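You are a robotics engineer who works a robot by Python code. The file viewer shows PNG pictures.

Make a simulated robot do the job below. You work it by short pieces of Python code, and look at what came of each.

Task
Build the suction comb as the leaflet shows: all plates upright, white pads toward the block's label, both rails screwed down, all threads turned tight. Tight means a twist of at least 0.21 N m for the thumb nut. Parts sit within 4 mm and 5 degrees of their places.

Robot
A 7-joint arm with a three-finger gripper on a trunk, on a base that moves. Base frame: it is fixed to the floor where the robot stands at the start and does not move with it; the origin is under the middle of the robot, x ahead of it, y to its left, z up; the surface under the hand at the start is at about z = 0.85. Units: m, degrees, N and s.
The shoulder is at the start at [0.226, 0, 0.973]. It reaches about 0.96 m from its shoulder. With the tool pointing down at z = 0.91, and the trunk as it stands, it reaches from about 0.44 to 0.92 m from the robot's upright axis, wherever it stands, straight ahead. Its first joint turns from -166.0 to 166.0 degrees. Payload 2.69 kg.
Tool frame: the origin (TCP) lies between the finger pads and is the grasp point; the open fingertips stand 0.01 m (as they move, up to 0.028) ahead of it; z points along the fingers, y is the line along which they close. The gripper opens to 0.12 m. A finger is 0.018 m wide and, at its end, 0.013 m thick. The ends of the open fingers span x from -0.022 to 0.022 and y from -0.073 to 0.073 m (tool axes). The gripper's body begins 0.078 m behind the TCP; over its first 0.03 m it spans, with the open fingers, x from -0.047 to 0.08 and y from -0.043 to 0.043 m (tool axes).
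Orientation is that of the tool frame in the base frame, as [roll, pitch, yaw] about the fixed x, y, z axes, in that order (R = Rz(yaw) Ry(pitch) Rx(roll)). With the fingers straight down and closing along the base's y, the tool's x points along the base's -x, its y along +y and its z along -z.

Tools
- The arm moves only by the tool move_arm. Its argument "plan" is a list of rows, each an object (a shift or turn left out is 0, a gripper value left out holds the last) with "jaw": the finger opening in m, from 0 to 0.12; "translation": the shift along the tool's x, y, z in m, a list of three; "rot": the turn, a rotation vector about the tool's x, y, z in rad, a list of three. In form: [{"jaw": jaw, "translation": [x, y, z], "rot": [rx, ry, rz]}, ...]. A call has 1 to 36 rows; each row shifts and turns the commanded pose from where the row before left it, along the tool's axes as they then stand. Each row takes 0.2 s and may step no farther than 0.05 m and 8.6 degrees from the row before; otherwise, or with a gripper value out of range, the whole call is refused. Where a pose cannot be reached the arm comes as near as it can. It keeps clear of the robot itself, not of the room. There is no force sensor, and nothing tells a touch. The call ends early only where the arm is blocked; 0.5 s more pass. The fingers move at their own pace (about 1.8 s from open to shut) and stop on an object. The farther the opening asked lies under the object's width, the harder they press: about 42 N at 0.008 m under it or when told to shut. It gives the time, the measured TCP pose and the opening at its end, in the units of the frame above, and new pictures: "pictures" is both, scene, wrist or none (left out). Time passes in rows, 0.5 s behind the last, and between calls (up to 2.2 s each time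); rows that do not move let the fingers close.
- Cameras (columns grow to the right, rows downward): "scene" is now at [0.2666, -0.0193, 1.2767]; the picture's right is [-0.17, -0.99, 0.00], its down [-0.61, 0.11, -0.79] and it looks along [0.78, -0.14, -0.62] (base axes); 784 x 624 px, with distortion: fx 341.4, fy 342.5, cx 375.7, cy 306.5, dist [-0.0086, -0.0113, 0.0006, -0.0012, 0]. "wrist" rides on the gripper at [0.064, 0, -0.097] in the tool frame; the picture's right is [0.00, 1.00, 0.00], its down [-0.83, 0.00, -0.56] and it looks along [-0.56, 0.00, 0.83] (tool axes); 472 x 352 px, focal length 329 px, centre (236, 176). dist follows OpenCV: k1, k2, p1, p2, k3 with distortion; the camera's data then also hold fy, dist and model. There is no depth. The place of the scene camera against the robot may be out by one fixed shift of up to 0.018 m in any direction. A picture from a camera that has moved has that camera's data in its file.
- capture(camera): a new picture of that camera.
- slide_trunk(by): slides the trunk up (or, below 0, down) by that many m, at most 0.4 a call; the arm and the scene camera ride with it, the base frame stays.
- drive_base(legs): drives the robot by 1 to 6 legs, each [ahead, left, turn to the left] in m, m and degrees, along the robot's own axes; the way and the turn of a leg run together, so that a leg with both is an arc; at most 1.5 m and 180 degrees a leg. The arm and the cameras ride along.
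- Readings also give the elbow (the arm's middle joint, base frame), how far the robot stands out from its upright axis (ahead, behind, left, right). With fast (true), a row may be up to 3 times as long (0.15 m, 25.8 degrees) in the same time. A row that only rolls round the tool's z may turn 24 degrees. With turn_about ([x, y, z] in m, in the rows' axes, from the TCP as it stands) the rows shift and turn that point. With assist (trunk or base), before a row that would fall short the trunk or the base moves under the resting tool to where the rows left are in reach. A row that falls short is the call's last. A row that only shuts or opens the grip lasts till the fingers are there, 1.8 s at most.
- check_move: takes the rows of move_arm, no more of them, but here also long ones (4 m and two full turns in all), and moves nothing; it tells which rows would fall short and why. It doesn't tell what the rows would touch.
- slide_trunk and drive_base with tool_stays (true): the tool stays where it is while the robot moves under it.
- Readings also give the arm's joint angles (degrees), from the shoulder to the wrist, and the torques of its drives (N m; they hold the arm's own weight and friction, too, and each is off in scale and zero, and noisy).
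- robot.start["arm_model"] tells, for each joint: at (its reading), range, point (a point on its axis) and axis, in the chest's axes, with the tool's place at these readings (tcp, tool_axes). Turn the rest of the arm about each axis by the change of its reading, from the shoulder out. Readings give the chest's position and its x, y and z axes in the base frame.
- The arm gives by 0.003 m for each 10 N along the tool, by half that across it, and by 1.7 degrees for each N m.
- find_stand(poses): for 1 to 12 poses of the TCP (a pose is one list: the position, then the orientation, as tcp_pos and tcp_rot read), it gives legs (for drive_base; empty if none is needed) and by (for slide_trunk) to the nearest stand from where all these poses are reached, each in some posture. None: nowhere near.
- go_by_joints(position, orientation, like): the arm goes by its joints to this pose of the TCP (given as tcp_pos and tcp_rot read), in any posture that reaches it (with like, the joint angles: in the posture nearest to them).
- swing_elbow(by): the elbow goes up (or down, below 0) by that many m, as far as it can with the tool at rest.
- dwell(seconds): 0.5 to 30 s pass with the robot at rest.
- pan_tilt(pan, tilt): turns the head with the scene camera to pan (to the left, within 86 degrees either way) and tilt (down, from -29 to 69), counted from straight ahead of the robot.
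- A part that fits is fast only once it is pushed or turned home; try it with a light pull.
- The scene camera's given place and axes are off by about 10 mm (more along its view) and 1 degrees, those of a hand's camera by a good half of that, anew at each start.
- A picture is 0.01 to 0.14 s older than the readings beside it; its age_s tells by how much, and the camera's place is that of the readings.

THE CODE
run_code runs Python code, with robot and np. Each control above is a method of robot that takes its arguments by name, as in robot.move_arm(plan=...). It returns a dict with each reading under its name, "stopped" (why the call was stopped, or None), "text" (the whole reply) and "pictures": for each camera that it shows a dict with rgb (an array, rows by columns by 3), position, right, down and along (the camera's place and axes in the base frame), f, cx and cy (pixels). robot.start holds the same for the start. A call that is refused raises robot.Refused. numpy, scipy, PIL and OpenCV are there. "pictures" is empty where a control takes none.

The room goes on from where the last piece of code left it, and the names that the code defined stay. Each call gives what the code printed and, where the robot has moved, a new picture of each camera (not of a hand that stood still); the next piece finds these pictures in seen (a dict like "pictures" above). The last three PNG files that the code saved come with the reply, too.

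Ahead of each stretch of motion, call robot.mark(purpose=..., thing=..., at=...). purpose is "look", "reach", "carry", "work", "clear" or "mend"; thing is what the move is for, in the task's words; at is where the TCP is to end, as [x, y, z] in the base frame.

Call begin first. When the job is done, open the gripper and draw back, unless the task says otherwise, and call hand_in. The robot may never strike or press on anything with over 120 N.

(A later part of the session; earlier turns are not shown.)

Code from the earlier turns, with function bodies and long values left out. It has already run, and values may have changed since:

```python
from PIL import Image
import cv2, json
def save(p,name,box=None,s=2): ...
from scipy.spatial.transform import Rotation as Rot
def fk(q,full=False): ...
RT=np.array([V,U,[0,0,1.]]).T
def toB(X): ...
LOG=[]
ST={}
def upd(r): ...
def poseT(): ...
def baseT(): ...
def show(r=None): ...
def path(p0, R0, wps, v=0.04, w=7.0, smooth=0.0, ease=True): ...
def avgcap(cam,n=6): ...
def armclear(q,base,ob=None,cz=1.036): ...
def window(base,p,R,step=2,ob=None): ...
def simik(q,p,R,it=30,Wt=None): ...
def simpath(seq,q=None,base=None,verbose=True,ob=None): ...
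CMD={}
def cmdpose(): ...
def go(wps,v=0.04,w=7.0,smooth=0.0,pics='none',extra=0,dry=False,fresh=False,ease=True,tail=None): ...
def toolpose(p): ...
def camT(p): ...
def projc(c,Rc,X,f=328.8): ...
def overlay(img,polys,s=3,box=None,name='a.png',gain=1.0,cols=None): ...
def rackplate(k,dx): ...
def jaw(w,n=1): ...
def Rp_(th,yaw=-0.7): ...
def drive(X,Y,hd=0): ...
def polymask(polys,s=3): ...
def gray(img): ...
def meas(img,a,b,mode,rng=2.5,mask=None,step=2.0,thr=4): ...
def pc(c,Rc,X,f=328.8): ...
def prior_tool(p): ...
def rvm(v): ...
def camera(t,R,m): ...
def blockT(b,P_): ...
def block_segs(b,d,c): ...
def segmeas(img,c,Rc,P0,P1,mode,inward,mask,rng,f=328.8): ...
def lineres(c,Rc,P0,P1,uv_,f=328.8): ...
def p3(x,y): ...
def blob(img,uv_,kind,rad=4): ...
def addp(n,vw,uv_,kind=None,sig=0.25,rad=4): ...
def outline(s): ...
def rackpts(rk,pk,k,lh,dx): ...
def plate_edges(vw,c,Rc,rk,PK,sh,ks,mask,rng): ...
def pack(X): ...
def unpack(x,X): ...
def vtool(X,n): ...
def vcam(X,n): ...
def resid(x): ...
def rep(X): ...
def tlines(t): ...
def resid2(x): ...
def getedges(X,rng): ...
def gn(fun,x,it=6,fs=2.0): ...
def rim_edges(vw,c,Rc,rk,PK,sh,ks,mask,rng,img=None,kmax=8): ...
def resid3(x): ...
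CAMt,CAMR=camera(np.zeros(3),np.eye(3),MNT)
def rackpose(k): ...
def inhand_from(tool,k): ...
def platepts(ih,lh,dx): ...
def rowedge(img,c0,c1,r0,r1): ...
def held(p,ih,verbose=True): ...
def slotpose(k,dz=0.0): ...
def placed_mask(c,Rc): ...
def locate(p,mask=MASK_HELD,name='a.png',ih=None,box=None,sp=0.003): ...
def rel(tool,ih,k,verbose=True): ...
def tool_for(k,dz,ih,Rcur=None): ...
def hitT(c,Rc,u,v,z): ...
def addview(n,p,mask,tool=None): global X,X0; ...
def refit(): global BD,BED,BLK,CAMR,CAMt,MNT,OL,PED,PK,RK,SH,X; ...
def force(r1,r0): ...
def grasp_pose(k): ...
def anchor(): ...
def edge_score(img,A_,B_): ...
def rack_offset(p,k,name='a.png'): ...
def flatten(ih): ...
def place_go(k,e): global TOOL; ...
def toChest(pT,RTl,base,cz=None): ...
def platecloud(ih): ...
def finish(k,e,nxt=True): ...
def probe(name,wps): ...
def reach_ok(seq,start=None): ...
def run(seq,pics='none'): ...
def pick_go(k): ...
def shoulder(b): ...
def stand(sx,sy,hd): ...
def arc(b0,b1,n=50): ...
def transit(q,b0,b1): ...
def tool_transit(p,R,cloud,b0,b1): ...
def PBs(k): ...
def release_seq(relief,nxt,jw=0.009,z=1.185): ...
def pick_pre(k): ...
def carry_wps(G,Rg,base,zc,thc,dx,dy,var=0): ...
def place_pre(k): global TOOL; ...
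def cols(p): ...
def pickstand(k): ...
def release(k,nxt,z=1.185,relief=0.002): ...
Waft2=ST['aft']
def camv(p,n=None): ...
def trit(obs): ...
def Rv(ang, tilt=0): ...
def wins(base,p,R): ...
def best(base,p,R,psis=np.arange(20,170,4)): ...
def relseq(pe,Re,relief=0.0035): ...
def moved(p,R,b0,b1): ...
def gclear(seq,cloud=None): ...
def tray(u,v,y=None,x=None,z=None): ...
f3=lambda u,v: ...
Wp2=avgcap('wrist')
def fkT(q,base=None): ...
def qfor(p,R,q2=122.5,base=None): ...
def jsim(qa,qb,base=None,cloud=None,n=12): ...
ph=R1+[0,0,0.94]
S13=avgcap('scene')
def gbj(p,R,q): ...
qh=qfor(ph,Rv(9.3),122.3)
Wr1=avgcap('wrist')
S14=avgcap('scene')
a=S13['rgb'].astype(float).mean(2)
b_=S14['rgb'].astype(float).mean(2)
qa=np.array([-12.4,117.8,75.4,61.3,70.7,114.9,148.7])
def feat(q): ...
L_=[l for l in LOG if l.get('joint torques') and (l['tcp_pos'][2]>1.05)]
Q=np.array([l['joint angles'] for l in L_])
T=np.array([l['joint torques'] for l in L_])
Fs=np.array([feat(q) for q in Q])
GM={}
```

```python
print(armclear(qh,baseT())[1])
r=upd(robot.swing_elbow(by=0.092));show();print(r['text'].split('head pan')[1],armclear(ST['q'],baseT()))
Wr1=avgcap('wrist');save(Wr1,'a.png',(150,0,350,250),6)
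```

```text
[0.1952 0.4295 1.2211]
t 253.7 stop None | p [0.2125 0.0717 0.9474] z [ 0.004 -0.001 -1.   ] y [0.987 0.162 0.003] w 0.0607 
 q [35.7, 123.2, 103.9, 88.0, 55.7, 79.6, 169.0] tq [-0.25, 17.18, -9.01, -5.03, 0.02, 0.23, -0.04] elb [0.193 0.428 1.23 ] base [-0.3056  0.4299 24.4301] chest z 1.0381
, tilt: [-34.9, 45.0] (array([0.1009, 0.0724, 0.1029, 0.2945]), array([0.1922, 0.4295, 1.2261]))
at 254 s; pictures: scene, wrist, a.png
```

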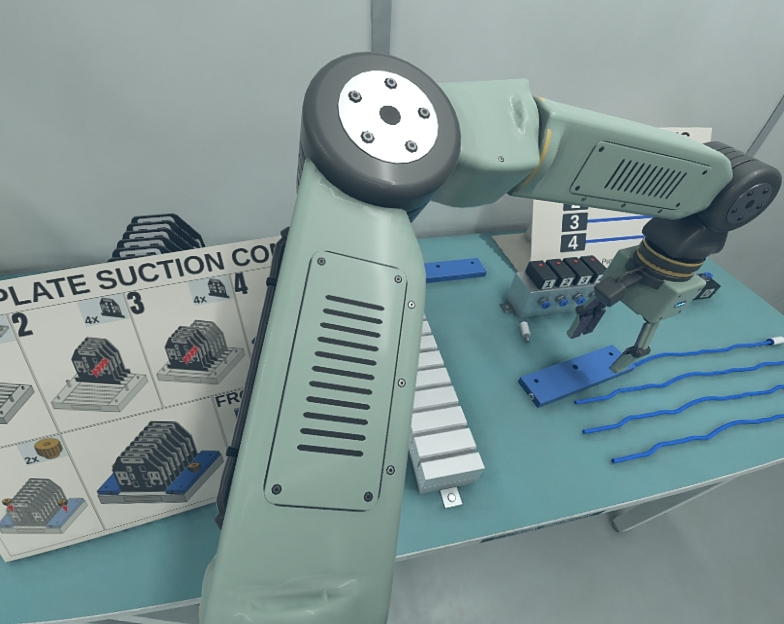

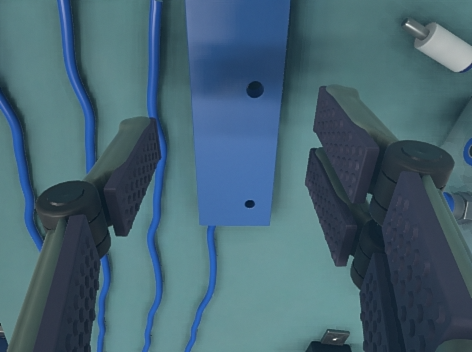

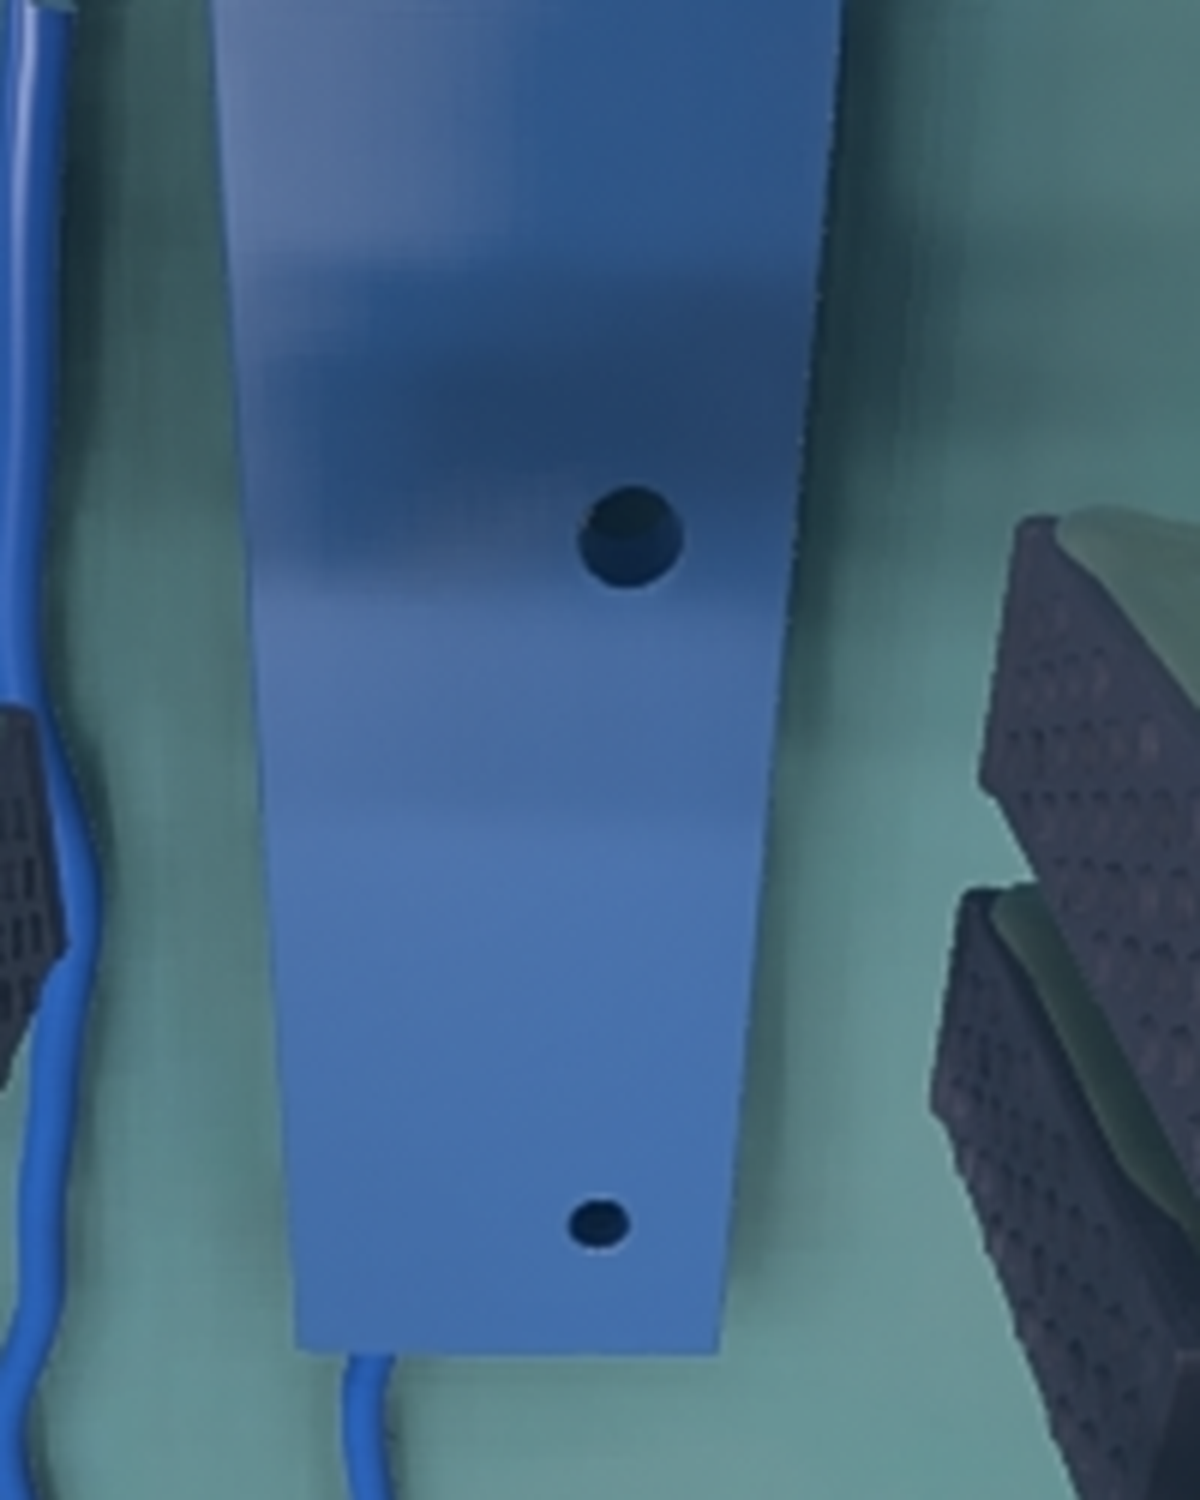

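```python
from scipy.ndimage import map_coordinates
def edgepts(ch,a,b_,sgn,rng=4,step=3,mask=None):
    # sub-pixel edge along a->b in channel ch; sgn=+1: brighter on the +n side
    a=np.array(a,float);b_=np.array(b_,float);L=np.linalg.norm(b_-a);d=(b_-a)/L;n=np.array([-d[1],d[0]]);ts=np.arange(-rng,rng+.01,0.25);o=[]
    for s in np.arange(2,L-2,step):
        c=a+s*d
        if not(rng+1<c[0]<470-rng and 2<c[1]<349): continue
        if mask is not None and mask[int(c[1]),int(c[0])]: continue
        pr=np.mean([map_coordinates(ch,[(c+k*d)[1]+ts*n[1],(c+k*d)[0]+ts*n[0]],order=1,mode='nearest') for k in(-1,0,1)],0)
        g=np.gradient(pr)*(sgn if sgn else 1);g=g if sgn else np.abs(g);i=np.argmax(g)
        if g[i]<0.8: continue
        m=(np.abs(ts-ts[i])<=1.5);w_=np.clip(g[m]-0.3*g[i],0,None);o.append(c+n*(w_@ts[m])/w_.sum())
    return np.array(o).reshape(-1,2)
def circpts(ch,uv_,sgn,rng=2.5):
    # uv_: projected circle points; returns measured edge points (sgn=+1 brighter outside)
    c=uv_.mean(0);ts=np.arange(-rng,rng+.01,0.25);o=[]
    for u in uv_:
        n=(u-c)/np.linalg.norm(u-c);pr=map_coordinates(ch,[u[1]+ts*n[1],u[0]+ts*n[0]],order=1,mode='nearest');g=np.gradient(pr)*sgn;i=np.argmax(g)
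        m=(np.abs(ts-ts[i])<=1.25);w_=np.clip(g[m]-0.3*g[i],0,None)
        if g[i]>0.5: o.append(u+n*(w_@ts[m])/w_.sum())
    return np.array(o).reshape(-1,2)
def circ(c,r,n=20):
    a=np.linspace(0,2*np.pi,n,endpoint=False);return np.array(c)+r*np.c_[np.cos(a),np.sin(a),0*a]
def fitcirc(P_):
    A=np.c_[2*P_[:,:2],np.ones(len(P_))];s=np.linalg.lstsq(A,(P_[:,:2]**2).sum(1),rcond=None)[0];return s[:2],np.sqrt(s[2]+s[0]**2+s[1]**2)
img=Wr1['rgb'].astype(float);chB=img[...,2]-img[...,1];c,Rc=camv(Wr1)
f6=lambda u,v:np.array([150+(u+.5)/6-.5,(v+.5)/6-.5])
eL=edgepts(chB,f6(215,20),f6(298,1340),-1);eR=edgepts(chB,f6(840,20),f6(720,1340),1);eE=edgepts(chB,f6(410,1352),f6(715,1353),-1)
ang=np.linspace(0,2*np.pi,20,endpoint=False);U_=np.c_[np.cos(ang),np.sin(ang)]
h0=circpts(img[...,2],f6(631,537)+U_*8.6,1);h1=circpts(img[...,2],f6(599,1223)+U_*[5,4.1],1)
t,R=prior_tool(Wr1)
for z in (0.862,0.864,0.866,0.868):
    H=lambda u_:np.array([(hitT(c,Rc,*u,z)-t)@R for u in u_])
    l_,r_,e_=H(eL),H(eR),H(eE);c0,r0_=fitcirc(H(h0));c1,r1_=fitcirc(H(h1))
    print(z,'L',np.polyfit(l_[:,0],l_[:,1],1).round(4),'R',np.polyfit(r_[:,0],r_[:,1],1).round(4),'E',np.polyfit(e_[:,1],e_[:,0],1).round(4),'h0',c0.round(4),round(2*r0_,4),'h1',c1.round(4),round(2*r1_,4),'pitch',np.linalg.norm(c1-c0).round(4))
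print(t,R.round(4))
```

```text
0.862 L [ 0.004  -0.0251] R [0.0048 0.026 ] E [ 0.002 -0.101] h0 [0.0004 0.0109] 0.0095 h1 [-0.0806  0.0104] 0.0069 pitch 0.081
0.864 L [ 0.004  -0.0248] R [0.0048 0.0257] E [ 0.002  -0.0992] h0 [0.0011 0.0107] 0.0094 h1 [-0.079   0.0103] 0.0069 pitch 0.0801
0.866 L [ 0.004  -0.0245] R [0.0048 0.0254] E [ 0.002  -0.0973] h0 [0.0018 0.0106] 0.0093 h1 [-0.0774  0.0102] 0.0068 pitch 0.0792
0.868 L [ 0.004  -0.0243] R [0.0048 0.0251] E [ 0.002  -0.0955] h0 [0.0025 0.0105] 0.0092 h1 [-0.0758  0.01  ] 0.0067 pitch 0.0782
[0.2115 0.0713 0.9468] [[-0.163   0.9866  0.0008]
 [ 0.9866  0.163  -0.0003]
 [-0.0005  0.0007 -1.    ]]
at 254 s; pictures: none, as the robot has not moved
```

```python
print([ (n_,globals()[n_]['rd']['width']) for n_ in ['W4','W5','Waft2','Wnut','Wp1','Wp2','W8']])
def crop(p,box,s,g=1.6):
    return Image.fromarray(np.clip(p['rgb']*g,0,255).astype(np.uint8)).crop(box).resize(((box[2]-box[0])*s,(box[3]-box[1])*s),Image.BICUBIC)
M=Image.new('RGB',(1920,1200))
M.paste(crop(Wp2,(30,110,190,240),6),(0,0));M.paste(crop(Wp2,(300,80,460,280),6),(960,0));M.save('a.png')
M=Image.new('RGB',(1920,1200));M.paste(crop(Waft2,(100,110,260,240),6),(0,0));M.paste(crop(Waft2,(240,80,400,280),6),(960,0));M.save('b.png')
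```

```text
[('W4', 0.0216), ('W5', 0.0157), ('Waft2', 0.0157), ('Wnut', 0.0159), ('Wp1', 0.0607), ('Wp2', 0.0607), ('W8', 0.0031)]
at 254 s; pictures: a.png, b.png
```

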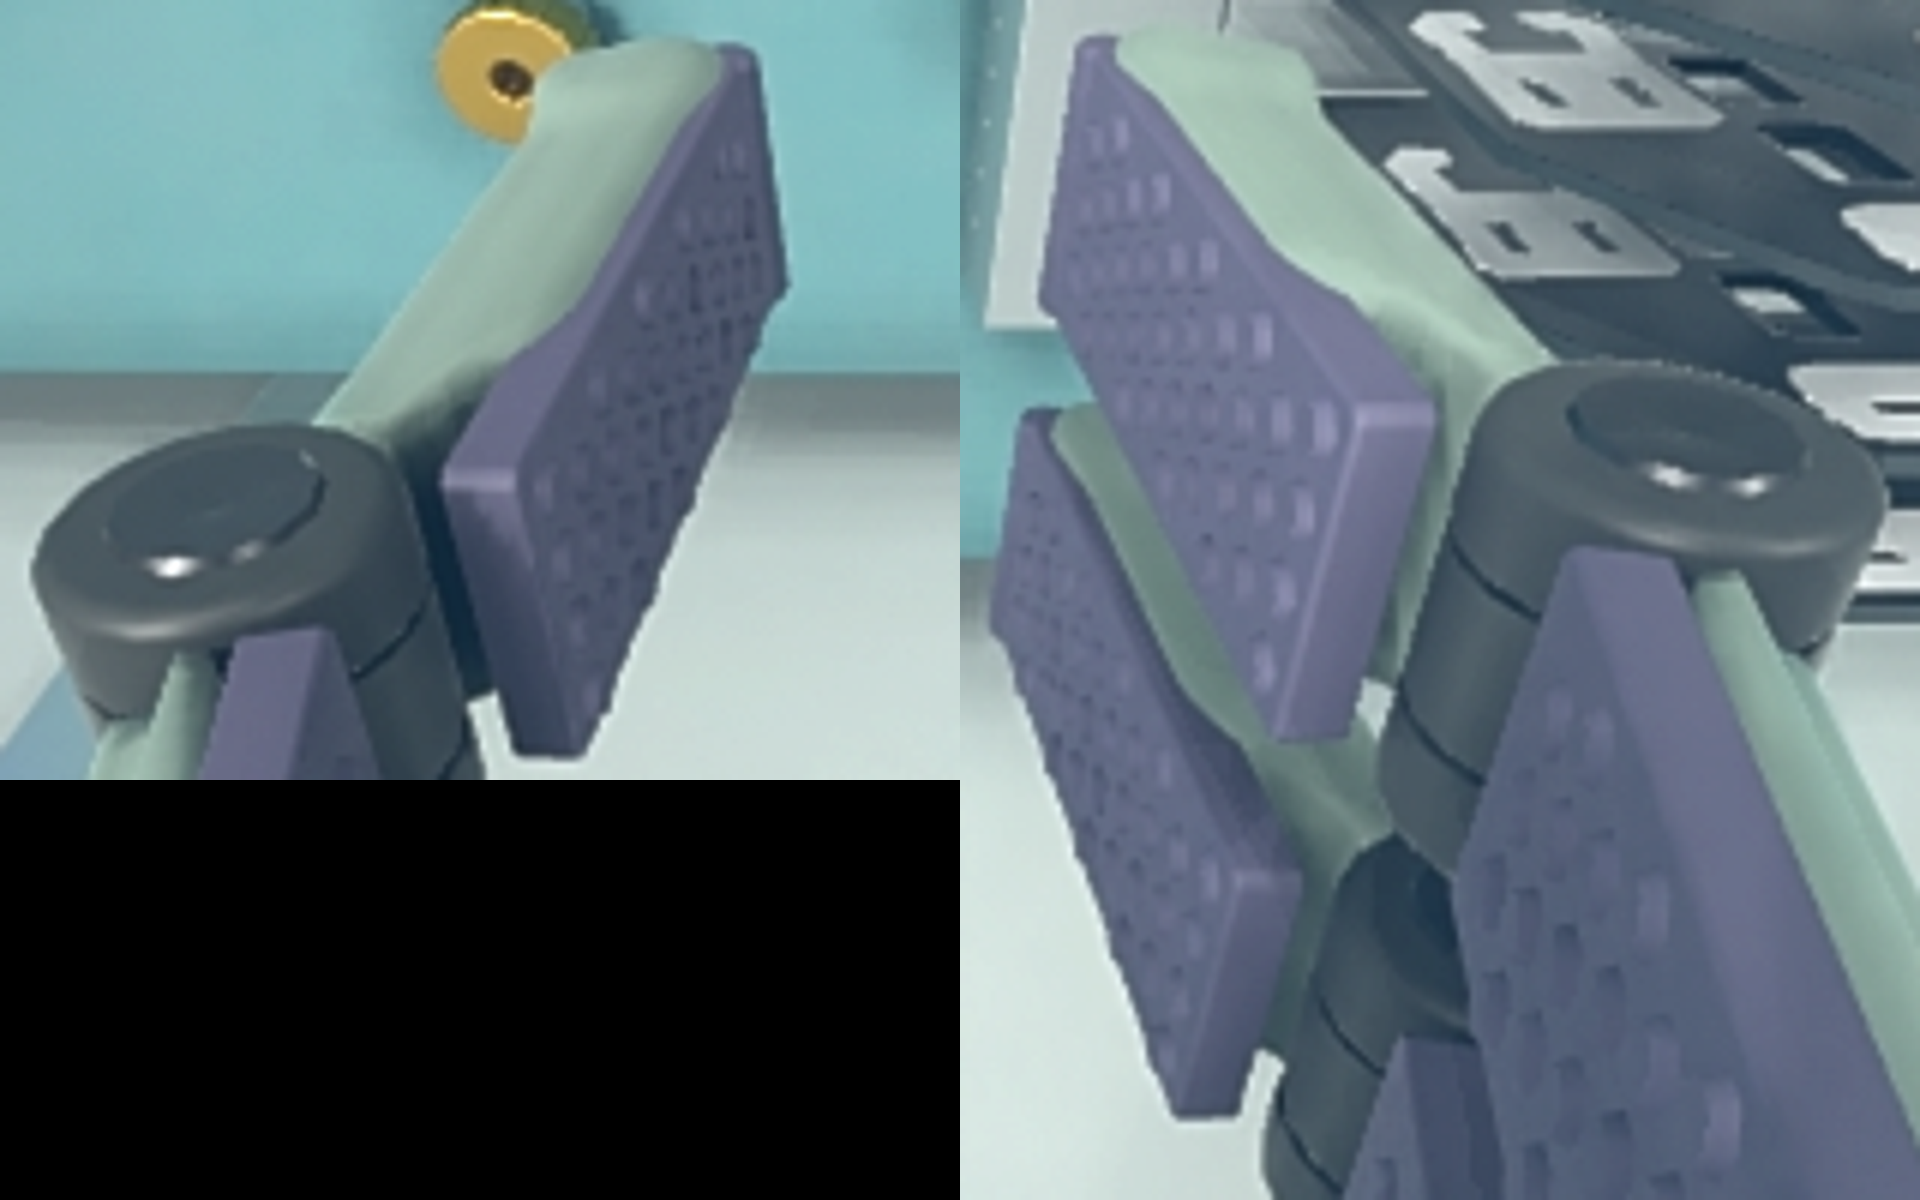

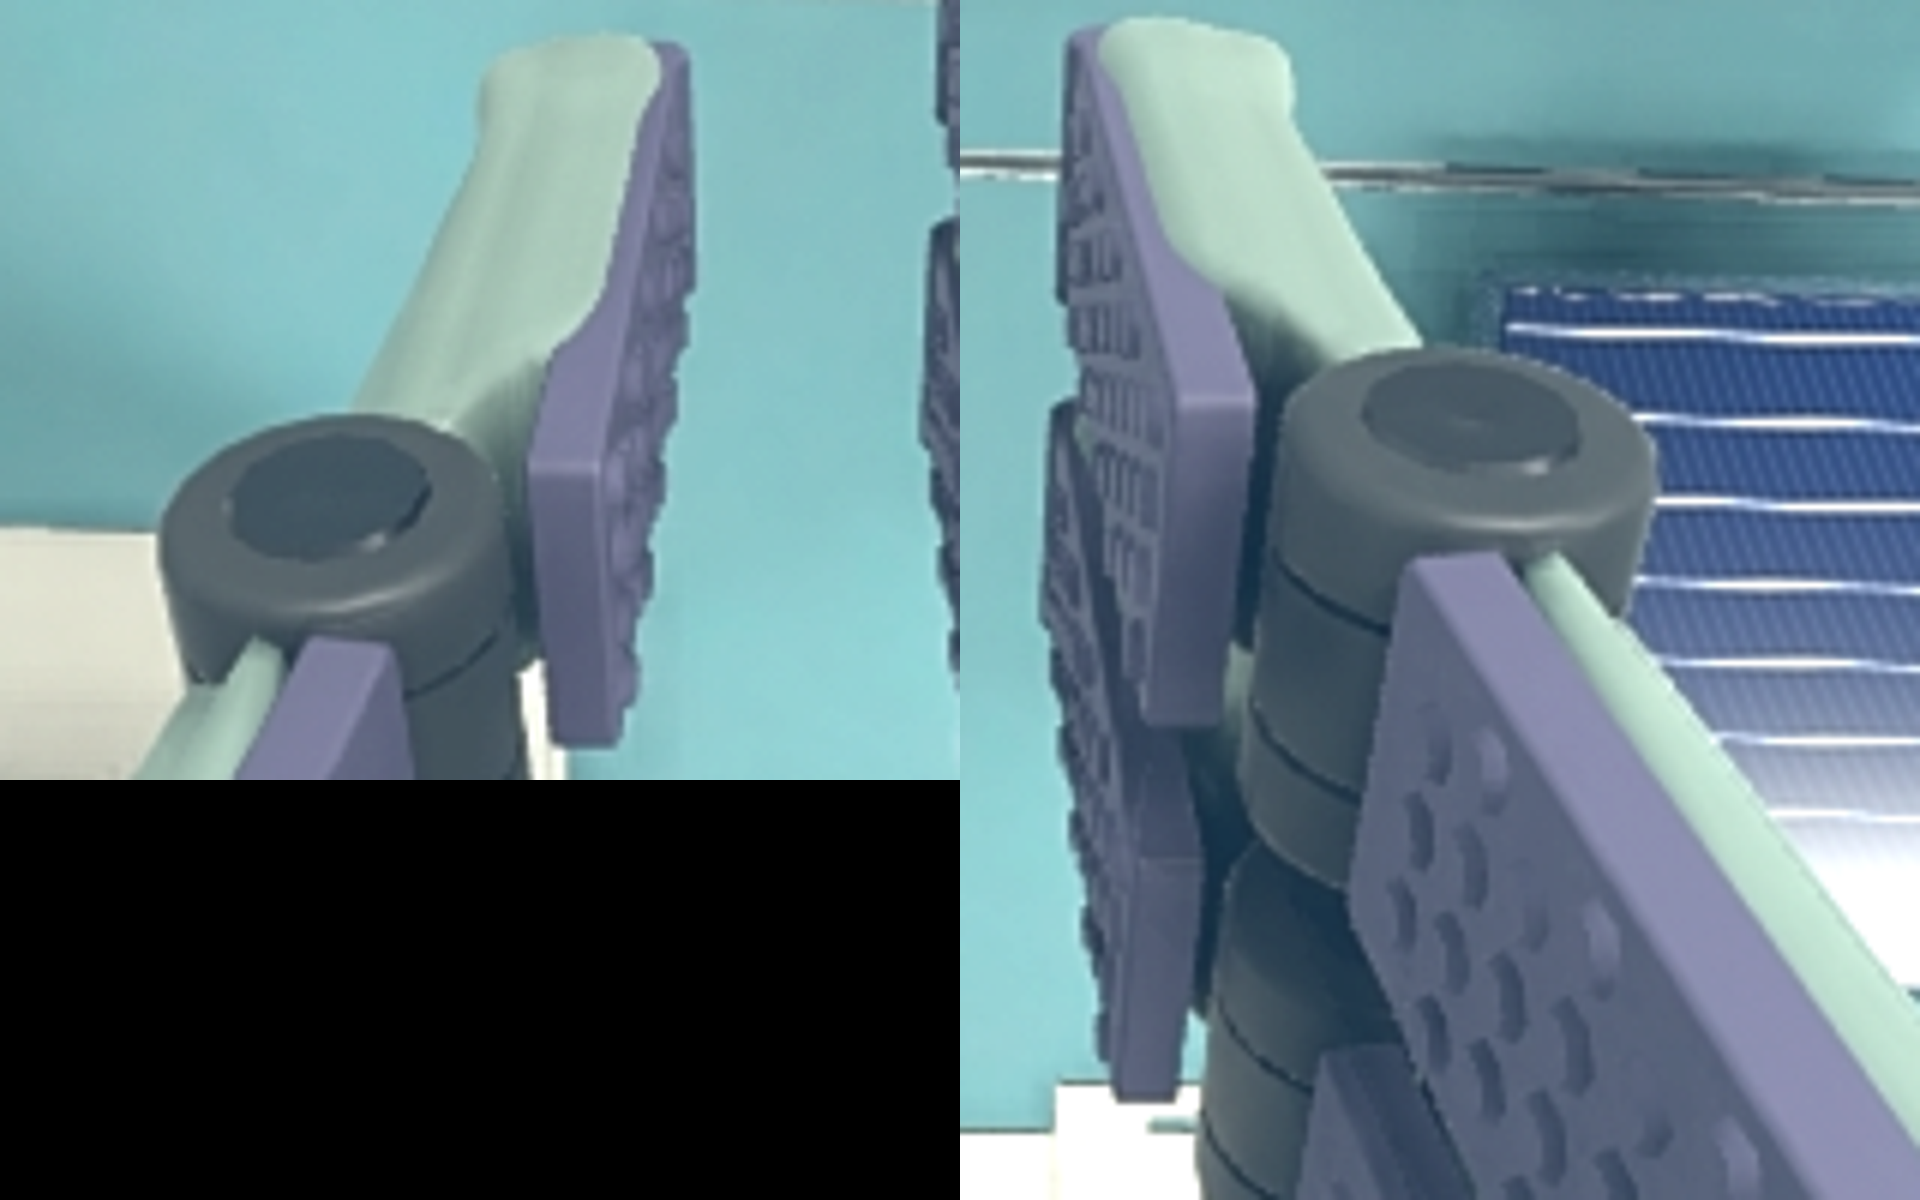

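```python
def cu(off,u,v): return np.array([off[0]+((u%960)+.5)/6-.5,off[1]+(v+.5)/6-.5])
A_={'T':((30,110),dict(cap=(215,512),rn=(520,483),rf=(585,755),tn=(755,50),tf=(790,285))),'1':((300,80),dict(cap=(1688,440),rn=(1360,420),rf=(1278,740),tn=(1078,42),tf=(1040,300))),'2':((300,80),dict(tn=(1025,415),tf=(990,615),rn=(1238,880),rf=(1175,1115)))}
B_={'T':((100,110),dict(cap=(330,497),rn=(603,467),rf=(618,745),tn=(688,48),tf=(695,285))),'1':((240,80),dict(cap=(1470,418),rn=(1180,402),rf=(1145,722),tn=(1066,38),tf=(1058,295))),'2':((240,80),dict(tn=(1050,408),tf=(1040,605),rn=(1138,862),rf=(1115,1100)))}
def ffit(x,free_rot=0.003):
    ct=CAMt+x[:3];Rc=rvm(x[3:6])@CAMR;hx,zr,dl,pit,cx,cy,cz,dz,dl2=x[6:15];r=[]
    for D_,w,d in ((A_,0.0607,0),(B_,0.0157,dz)):
        for fn,(off,pts) in D_.items():
            sg=-1 if fn=='T' else 1;x0={'T':0,'1':pit,'2':-pit}[fn]
            for k,uv_ in pts.items():
                P_=[x0+cx,sg*(w/2+cy),cz+d] if k=='cap' else [x0+(hx if k[1]=='n' else -hx),sg*(w/2+(dl if k[0]=='t' else dl2)),(0.0270 if k[0]=='t' else zr)+d]
                r+=list((pc(ct,Rc,P_)[0]-cu(off,*uv_))/0.6)
    return np.r_[r,x[3:6]/free_rot]
for fr in (0.002,0.05):
    x,C_,rr=gn(lambda x:ffit(x,fr),np.r_[np.zeros(6),.0085,-.025,0.001,.013,.010,.014,-.024,0,0.001],10,3)
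    print('cam',(x[:3]*1000).round(1),np.degrees(x[3:6]).round(2),'hx,zr,dl,pit,cx,cy,cz,dz,dl2',(x[6:]*1000).round(1),'rms',rr.std().round(2),'sd',(np.sqrt(np.diag(C_))[:3]*1000).round(2))
```

```text
cam [-0.9  0.1  2.5] [-0.02 -0.02 -0.04] hx,zr,dl,pit,cx,cy,cz,dz,dl2 [  8.5 -19.2   0.3  12.8  10.1  13.2 -23.5   1.1   2. ] rms 0.64 sd [0.28 0.16 0.49]
cam [-0.7  0.1  2.8] [-0.04 -0.15 -0.06] hx,zr,dl,pit,cx,cy,cz,dz,dl2 [  8.6 -19.    0.3  12.9  10.2  13.1 -23.3   1.1   2. ] rms 0.63 sd [0.5  0.22 0.73]
at 254 s; pictures: none, as the robot has not moved
```

```python
t,R=prior_tool(Wr1);CMD['p'],CMD['R']=t,R
Rg=Rv(np.degrees(np.arctan2(R[1,1],R[0,1]))-0.25)
print((Rg.T@R@[1,0.0044,0]).round(4))
pg=t+R@[0.0012-0.0005,0.0005,0];pg[2]=0.881
seq=path(t,R,[(pg,Rg,0.057)],0.025,7);simpath(seq)
robot.mark(purpose="reach", thing="rail", at=[float(x) for x in toB(pg)])
run(seq);Wr2=avgcap('wrist');save(Wr2,'a.png',None,3);print(armclear(ST['q'],baseT())[0])
```

```text
[1.     0.     0.0005]
0 [0.212 0.071 0.936] [ 36. 122. 105.  89.  56.  78. 169.] err 0.0000 E [0.195 0.429 1.222] [0.096 0.068 0.098 0.288]
1 [0.212 0.072 0.914] [ 36. 121. 106.  90.  58.  76. 168.] err 0.0000 E [0.199 0.427 1.213] [0.088 0.06  0.09  0.277]
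2 [0.212 0.072 0.892] [ 36. 120. 107.  91.  59.  74. 167.] err 0.0000 E [0.204 0.425 1.204] [0.079 0.052 0.081 0.266]
3 [0.212 0.072 0.881] [ 36. 119. 108.  91.  60.  73. 167.] err 0.0000 E [0.206 0.424 1.2  ] [0.075 0.048 0.077 0.261]
t 255.6 stop None | p [0.2122 0.0713 0.8801] z [ 0.004 -0.001 -1.   ] y [0.987 0.162 0.003] w 0.0569 
 q [34.6, 112.0, 100.8, 91.3, 67.8, 79.5, 163.5] tq [0.15, 17.98, -9.75, -3.22, 0.0, 0.08, -0.03] elb [0.226 0.43  1.168] base [-0.3056  0.4299 24.4301] chest z 1.0382
 err mm [ 0.4 -0.8 -0.9] deg [-0.07 -0.21  0.2 ] rows 4 []
[0.04   0.0161 0.042  0.2614]
at 256 s; pictures: scene, wrist, a.png
```

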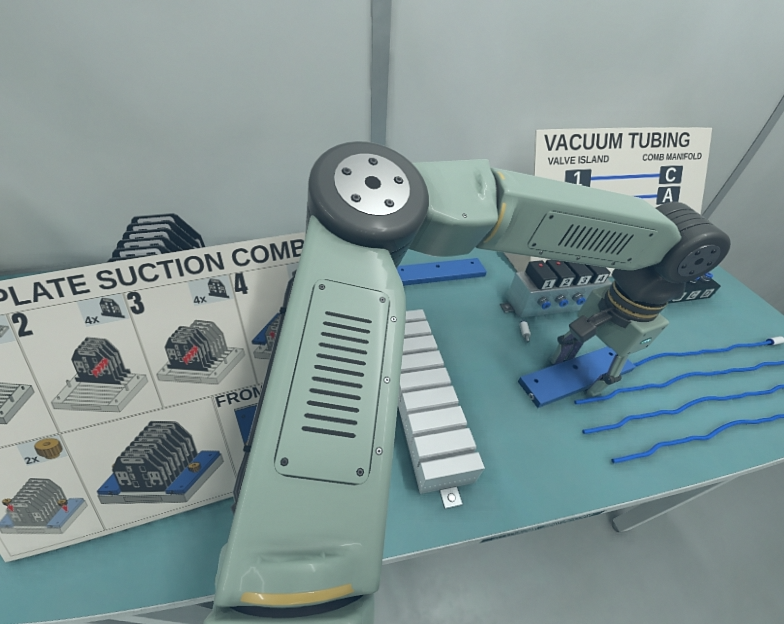

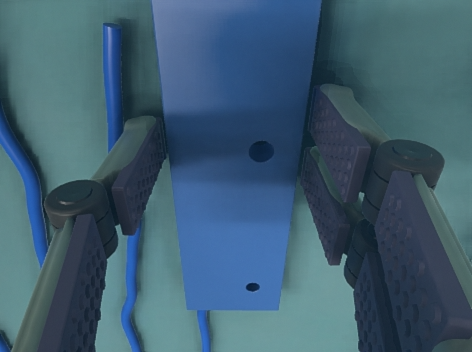

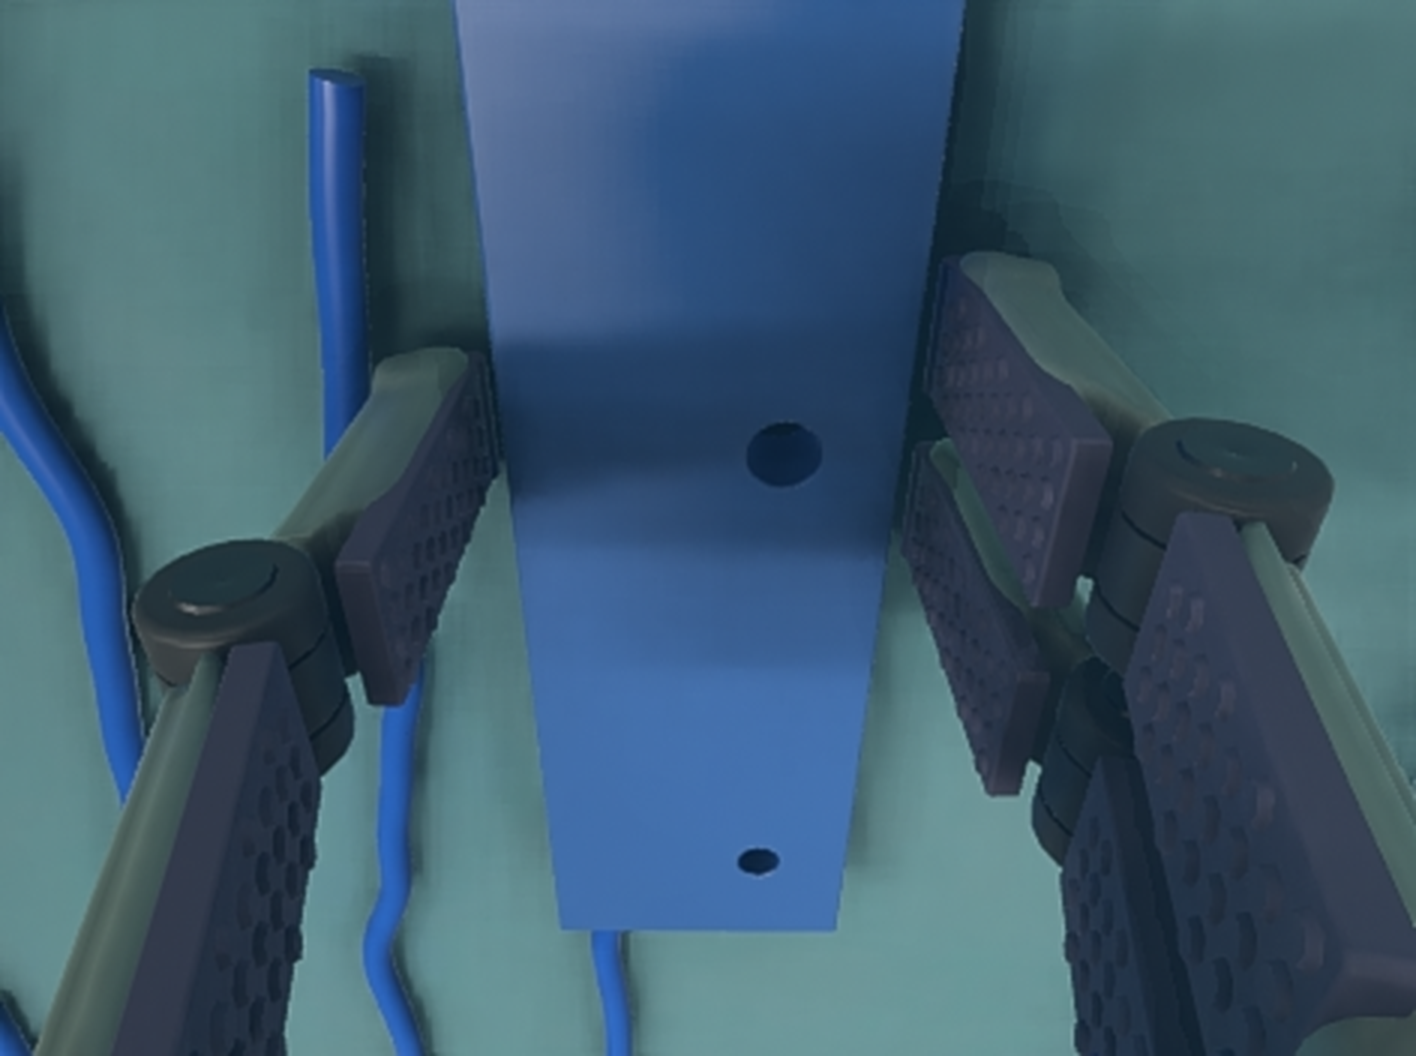

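```python
L_=[l for l in LOG if 'joint angles' in l]
for a,b_ in zip(L_[:-1],L_[1:]):
    qa,qb=np.array(a['joint angles']),np.array(b_['joint angles'])
    if np.abs(np.array(a['robot x, y, heading'])-b_['robot x, y, heading']).max()>0.5 or np.linalg.norm((np.array(a['robot x, y, heading'])-b_['robot x, y, heading'])[:2])>0.02: continue
    pa,Ra=fk(qa);pb,Rb=fk(qb);q=qa
    for s in path(pa,Ra,[(pb,Rb)],0.02,4): q,_=simik(q,s[0],s[1])
    print('%.1f dt %.1f'%(b_['time'],b_['time']-a['time']),'dp',((pb-pa)*1000).round(0),'dR %d'%np.degrees(Rot.from_matrix(Ra.T@Rb).magnitude()),qb.round(0),'dq2 vs minnorm %.1f'%(qb[1]-q[1]))
```

```text
4.3 dt 1.3 dp [-0.  0.  0.] dR 0 [-39. 111.  52. 114.  53. 112.  91.] dq2 vs minnorm 0.0
6.0 dt 1.7 dp [ 67. 134.  63.] dR 9 [-60. 114.  47. 105.  60. 115. 119.] dq2 vs minnorm -0.1
14.8 dt 1.5 dp [0. 0. 0.] dR 0 [-60. 114.  47. 105.  60. 115. 119.] dq2 vs minnorm 0.0
17.1 dt 2.3 dp [0. 0. 0.] dR 0 [-60. 114.  47. 105.  60. 115. 119.] dq2 vs minnorm 0.0
19.2 dt 2.1 dp [0. 0. 0.] dR 0 [-60. 114.  47. 105.  60. 115. 119.] dq2 vs minnorm 0.0
28.4 dt 3.5 dp [ 133.  179. -143.] dR 92 [-56. 121.  91.  96.  90. 109.  56.] dq2 vs minnorm 1.8
29.8 dt 1.4 dp [ -1.  50. -34.] dR 0 [-60. 118.  94.  98.  95. 104.  59.] dq2 vs minnorm 0.1
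30.8 dt 1.0 dp [ 0. -0. -1.] dR 0 [-60. 118.  94.  98.  95. 104.  59.] dq2 vs minnorm 0.0
34.1 dt 3.3 dp [  -5. -177.  218.] dR 73 [-54. 113.  61.  63.  44. 109.  56.] dq2 vs minnorm 0.1
43.2 dt 2.5 dp [ 161.  -74. -178.] dR 17 [-34.  94.  69.  43.  51.  95.  72.] dq2 vs minnorm -0.4
44.3 dt 1.1 dp [  1.  -3. -23.] dR 0 [-35.  92.  69.  45.  52.  94.  72.] dq2 vs minnorm -0.0
45.1 dt 0.8 dp [ -1.   1. -12.] dR 0 [-36.  91.  70.  47.  52.  92.  73.] dq2 vs minnorm -0.0
45.6 dt 0.5 dp [-0.  0. -0.] dR 0 [-36.  91.  70.  47.  52.  92.  73.] dq2 vs minnorm 0.0
48.1 dt 2.5 dp [-165.   74.  190.] dR 37 [-53. 119.  67.  69.  53. 112.  56.] dq2 vs minnorm 0.4
57.2 dt 2.5 dp [ -21.  169. -160.] dR 53 [-65. 119.  87. 103.  92. 108.  58.] dq2 vs minnorm -2.9
59.2 dt 2.0 dp [ -2.  26. -34.] dR 0 [-67. 116.  89. 104.  96. 106.  59.] dq2 vs minnorm -0.6
62.4 dt 3.2 dp [  18. -196.  220.] dR 73 [-54. 112.  58.  66.  45. 110.  54.] dq2 vs minnorm 0.3
71.6 dt 2.4 dp [ 136.  -98. -186.] dR 17 [-40.  90.  67.  60.  53.  90.  64.] dq2 vs minnorm -0.4
73.2 dt 1.6 dp [  3.   2. -26.] dR 0 [-41.  88.  68.  61.  54.  88.  65.] dq2 vs minnorm -0.1
76.0 dt 2.8 dp [-136.   93.  185.] dR 37 [-52. 118.  65.  70.  55. 113.  55.] dq2 vs minnorm 0.3
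85.0 dt 2.4 dp [ -35.  148. -156.] dR 52 [-64. 122.  86. 106.  88. 109.  54.] dq2 vs minnorm 0.2
87.1 dt 2.1 dp [  1.  28. -36.] dR 0 [-67. 119.  90. 107.  92. 105.  54.] dq2 vs minnorm 0.1
90.3 dt 3.2 dp [  62. -178.  222.] dR 72 [-49. 114.  62.  57.  46. 111.  58.] dq2 vs minnorm 0.1
99.2 dt 2.2 dp [  82.  -84. -189.] dR 17 [-46.  90.  68.  69.  51.  87.  61.] dq2 vs minnorm -0.5
100.6 dt 1.4 dp [ -1.  -1. -29.] dR 0 [-47.  87.  69.  71.  53.  85.  62.] dq2 vs minnorm -0.1
103.1 dt 2.5 dp [-109.   94.  186.] dR 37 [-54. 118.  66.  70.  54. 112.  55.] dq2 vs minnorm 0.3
112.3 dt 2.5 dp [ -89.  144. -154.] dR 53 [-73. 119.  78. 116.  88. 113.  51.] dq2 vs minnorm -4.3
114.3 dt 2.0 dp [  2.  29. -33.] dR 0 [-75. 116.  82. 117.  93. 110.  53.] dq2 vs minnorm 0.1
117.6 dt 3.3 dp [  91. -188.  219.] dR 72 [-53. 112.  59.  64.  45. 110.  54.] dq2 vs minnorm 0.9
126.7 dt 2.3 dp [  89. -121. -189.] dR 16 [-45.  89.  67.  75.  53.  84.  56.] dq2 vs minnorm -0.5
128.2 dt 1.5 dp [  4.  -2. -29.] dR 0 [-45.  86.  69.  76.  54.  82.  57.] dq2 vs minnorm -0.1
130.9 dt 2.7 dp [-99. 131. 186.] dR 36 [-53. 118.  64.  71.  54. 112.  55.] dq2 vs minnorm 0.2
140.0 dt 1.8 dp [-87. 124. -96.] dR 40 [-73. 119.  68. 107.  76. 115.  56.] dq2 vs minnorm -1.8
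141.4 dt 1.4 dp [-23.  67. -71.] dR 12 [-80. 114.  76. 120.  92. 113.  56.] dq2 vs minnorm -2.3
143.3 dt 1.9 dp [  2.  30. -22.] dR 0 [-83. 112.  79. 120.  96. 110.  59.] dq2 vs minnorm 0.2
146.8 dt 3.5 dp [ 120. -233.  220.] dR 72 [-52. 113.  61.  63.  44. 109.  56.] dq2 vs minnorm 2.5
155.9 dt 2.2 dp [  54.  -69. -191.] dR 16 [-53.  88.  68.  80.  50.  85.  58.] dq2 vs minnorm -0.3
157.3 dt 1.4 dp [  4.   1. -29.] dR 0 [-53.  86.  70.  81.  51.  84.  59.] dq2 vs minnorm -0.1
160.9 dt 3.6 dp [ -78. -114.  196.] dR 44 [-28. 120.  69.  66.  53. 113.  60.] dq2 vs minnorm -0.5
170.5 dt 2.4 dp [ -75.  206. -175.] dR 52 [-60. 120.  75. 126.  86. 109.  51.] dq2 vs minnorm -3.5
172.6 dt 2.1 dp [ 14.  27. -30.] dR 0 [-62. 117.  79. 127.  92. 106.  54.] dq2 vs minnorm 0.2
176.0 dt 3.4 dp [  54. -254.  226.] dR 72 [-28. 113.  62.  62.  44. 109.  56.] dq2 vs minnorm 0.0
184.4 dt 2.4 dp [   4.  -96. -187.] dR 17 [-28.  88.  68.  83.  50.  84.  57.] dq2 vs minnorm -0.6
185.6 dt 1.2 dp [  1.  -3. -33.] dR 0 [-29.  86.  70.  84.  51.  82.  58.] dq2 vs minnorm 0.6
188.3 dt 2.7 dp [  1. 126. 194.] dR 37 [-29. 118.  67.  67.  55. 113.  59.] dq2 vs minnorm -0.5
197.1 dt 2.5 dp [-100.  255. -170.] dR 52 [-71. 116.  70. 132.  88. 109.  56.] dq2 vs minnorm -0.5
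199.2 dt 2.1 dp [ 17.  25. -31.] dR 0 [-72. 114.  76. 131.  95. 106.  59.] dq2 vs minnorm 0.1
203.0 dt 3.8 dp [  70. -297.  226.] dR 72 [-31. 114.  62.  65.  42. 108.  56.] dq2 vs minnorm 0.5
211.4 dt 2.2 dp [ -12.  -96. -182.] dR 17 [-32.  90.  69.  88.  46.  82.  56.] dq2 vs minnorm 0.3
212.3 dt 0.9 dp [-0. -1. -8.] dR 0 [-33.  89.  70.  89.  47.  81.  56.] dq2 vs minnorm -0.0
213.8 dt 1.5 dp [  1.  -1. -24.] dR 0 [-34.  87.  72.  90.  49.  80.  57.] dq2 vs minnorm -0.1
216.5 dt 2.7 dp [ 26. 116. 203.] dR 37 [-28. 121.  68.  64.  53. 114.  60.] dq2 vs minnorm -0.4
225.0 dt 2.6 dp [-103.  237. -185.] dR 53 [-69. 120.  72. 132.  86. 107.  53.] dq2 vs minnorm -0.8
227.6 dt 2.6 dp [ 15.  30. -27.] dR 0 [-72. 117.  76. 132.  92. 104.  56.] dq2 vs minnorm 0.2
231.3 dt 3.7 dp [ 109. -297.  225.] dR 72 [-24. 115.  65.  54.  46. 111.  60.] dq2 vs minnorm -0.2
239.5 dt 2.3 dp [ -71.  -74. -186.] dR 17 [-37.  88.  69.  96.  47.  80.  52.] dq2 vs minnorm 0.0
241.1 dt 1.6 dp [  2.  -4. -33.] dR 0 [-37.  86.  71.  97.  50.  78.  54.] dq2 vs minnorm -0.1
245.1 dt 4.0 dp [ 84.  35. 145.] dR 101 [-12. 118.  75.  61.  71. 115. 149.] dq2 vs minnorm -0.4
249.4 dt 1.6 dp [-0. -0. -0.] dR 0 [-12. 118.  75.  61.  71. 115. 149.] dq2 vs minnorm 0.0
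252.5 dt 3.1 dp [-422. -323. -196.] dR 79 [ 34. 106.  86.  88.  74.  94. 162.] dq2 vs minnorm 1.8
253.7 dt 1.2 dp [1. 1. 2.] dR 0 [ 36. 123. 104.  88.  56.  80. 169.] dq2 vs minnorm 16.7
255.6 dt 1.9 dp [  1.  -0. -68.] dR 0 [ 35. 112. 101.  91.  68.  80. 164.] dq2 vs minnorm -6.7
at 256 s; pictures: none, as the robot has not moved
```

```python
RW=0.02525;RHY=0.01025
def railpts(x,P_):
    return np.atleast_2d(P_)@rvm(x[3:6]).T+x[:3]
def railfit(p,x0,name=None,sig=(0.003,0.003,0.003,0.01,0.01,0.02),cam=None,box=(130,0,350,352),mask=None):
    # rail top-face frame in the tool frame: origin mid-width at the centre hole's x
    img=p['rgb'].astype(float);chB=img[...,2]-img[...,1];x=np.array(x0,float);c,Rc=cam or (CAMt,CAMR)
    SG=[([0.03,-RW,0],[-0.098,-RW,0],-1),([0.03,RW,0],[-0.098,RW,0],1),([-0.1003,-RW+.003,0],[-0.1003,RW-.003,0],-1)]
    for rng in (6,3,2):
        E=[(np.array([a,b_]),edgepts(chB,*pc(c,Rc,railpts(x,[a,b_])),sg,rng,3,mask)) for a,b_,sg in SG]
        Hs=[(np.array([hx,RHY,0]),r_,circpts(img[...,2],pc(c,Rc,railpts(x,circ([hx,RHY,0],r_))),1,min(rng,4 if hx==0 else 3))) for hx,r_ in ((0,.0047),(-.08,.00345))]
        def f(x):
            r=[(x-x0)/np.array(sig)]
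            for P_,u_ in E:
                if len(u_): r.append(lineres(c,Rc,*railpts(x,P_),u_)/(0.25*np.sqrt(max(1,len(u_)/4))))
            Rr=rvm(x[3:6])
            for h,r_,u_ in Hs:
                if len(u_)<4: continue
                d=(np.c_[(u_-[235.5,175.5])/328.8,np.ones(len(u_))]@Rc.T)@Rr;o=(c-x[:3])@Rr;Pp=o+d*(-o[2]/d[:,2])[:,None]
                r.append((np.linalg.norm(Pp-h,axis=1)-r_)/(0.00012*np.sqrt(len(u_)/4)))
            return np.concatenate(r)
        x,C_,rr=gn(f,x,4,2)
    print('rail in tool mm',(x[:3]*1000).round(2),'deg',np.degrees(x[3:]).round(2),'res',np.median(np.abs(rr[6:])).round(2),'sd',(np.sqrt(np.diag(C_))*[1000,1000,1000,57,57,57]).round(2),[len(e[1]) for e in E],[len(h[2]) for h in Hs])
    if name:
        pl_=[[u] for e in E for u in e[1][::2]];n0=len(pl_);pl_+=[pc(c,Rc,railpts(x,P_)) for P_,_ in E]+[pc(c,Rc,railpts(x,circ(h,r_)[list(range(20))+[0]])) for h,r_,_ in Hs]
        overlay(p['rgb'],pl_,4,box,name,1.3,[(0,255,0)]*n0+[(255,60,60)]*5)
    return x
xr=railfit(Wr1,[0.0012,0.0005,0.0826,0,0,0.0044])
xr=railfit(Wr2,[0.001,0.0,0.0162,0,0,0.002],'a.png')
```

```text
rail in tool mm [ 1.03  0.46 82.97] deg [ 0.08 -0.03  0.28] res 0.11 sd [0.16 0.05 0.36 0.4  0.16 0.06] [64, 64, 18] [20, 20]
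rail in tool mm [ 0.13 -0.72 16.14] deg [-0.48 -0.17  0.25] res 0.13 sd [0.13 0.04 0.16 0.27 0.08 0.05] [78, 78, 24] [20, 20]
at 256 s; pictures: a.png
```

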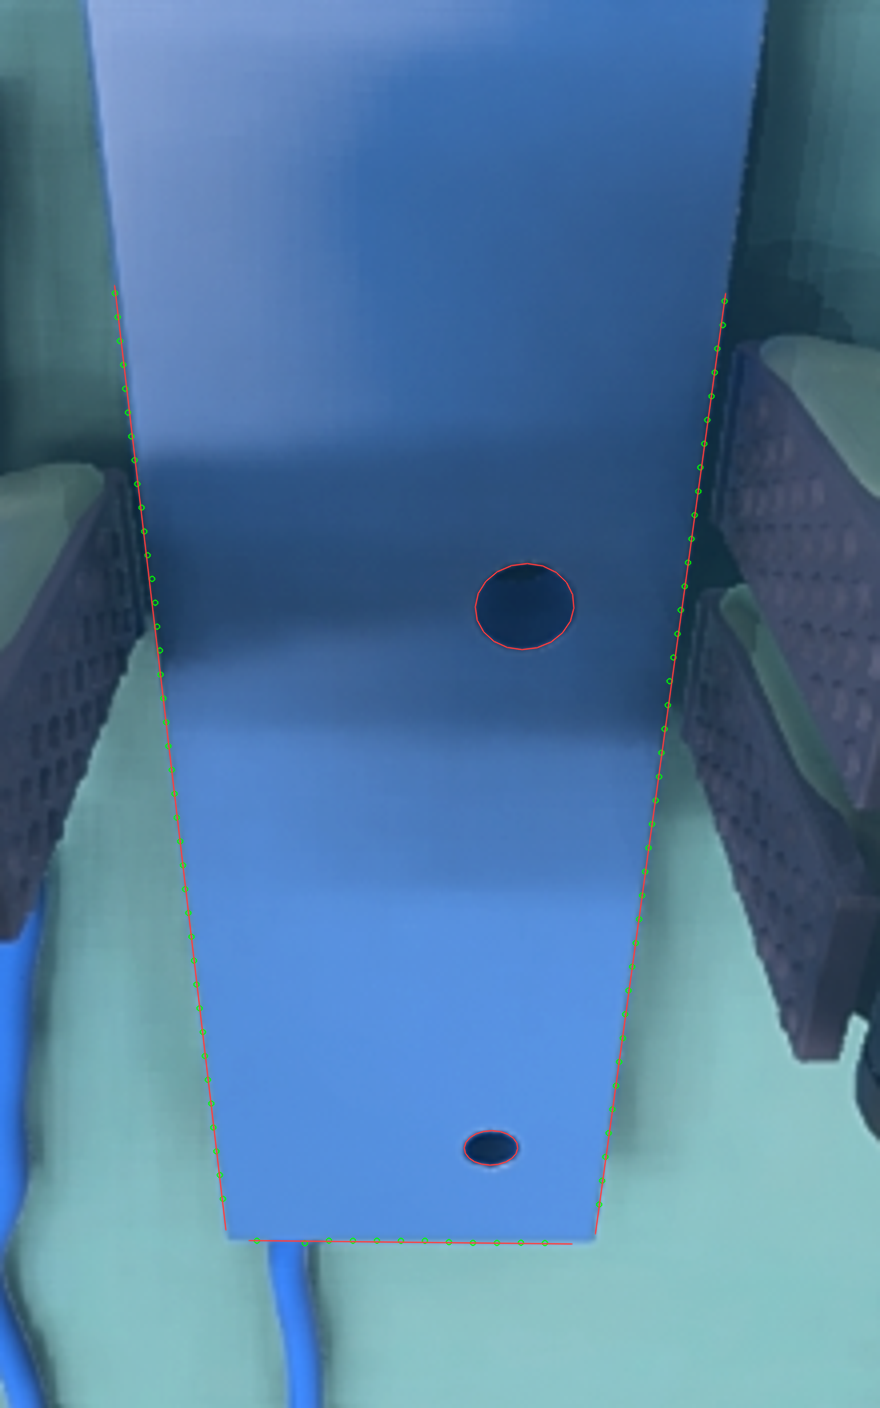

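```python
jaw(0.040);print(armclear(ST['q'],baseT())[0]);Wr3=avgcap('wrist');xr=railfit(Wr3,xr+[0,0.0007,0,0,0,0],'a.png')
```

```text
t 256.6 stop None | p [0.212  0.0714 0.8802] z [-0.     0.002 -1.   ] y [0.988 0.155 0.   ] w 0.0504 
 q [34.6, 112.0, 100.7, 91.4, 67.8, 79.6, 163.9] tq [-0.12, 18.21, -9.56, -3.62, 0.01, 0.16, -0.06] elb [0.225 0.428 1.168] base [-0.3056  0.4299 24.4301] chest z 1.0382
[0.04   0.0162 0.042  0.2623]
rail in tool mm [ 0.09 -0.4  16.03] deg [-0.25 -0.17 -0.1 ] res 0.13 sd [0.13 0.05 0.17 0.27 0.08 0.05] [67, 60, 24] [20, 20]
at 257 s; pictures: scene, wrist, a.png
```

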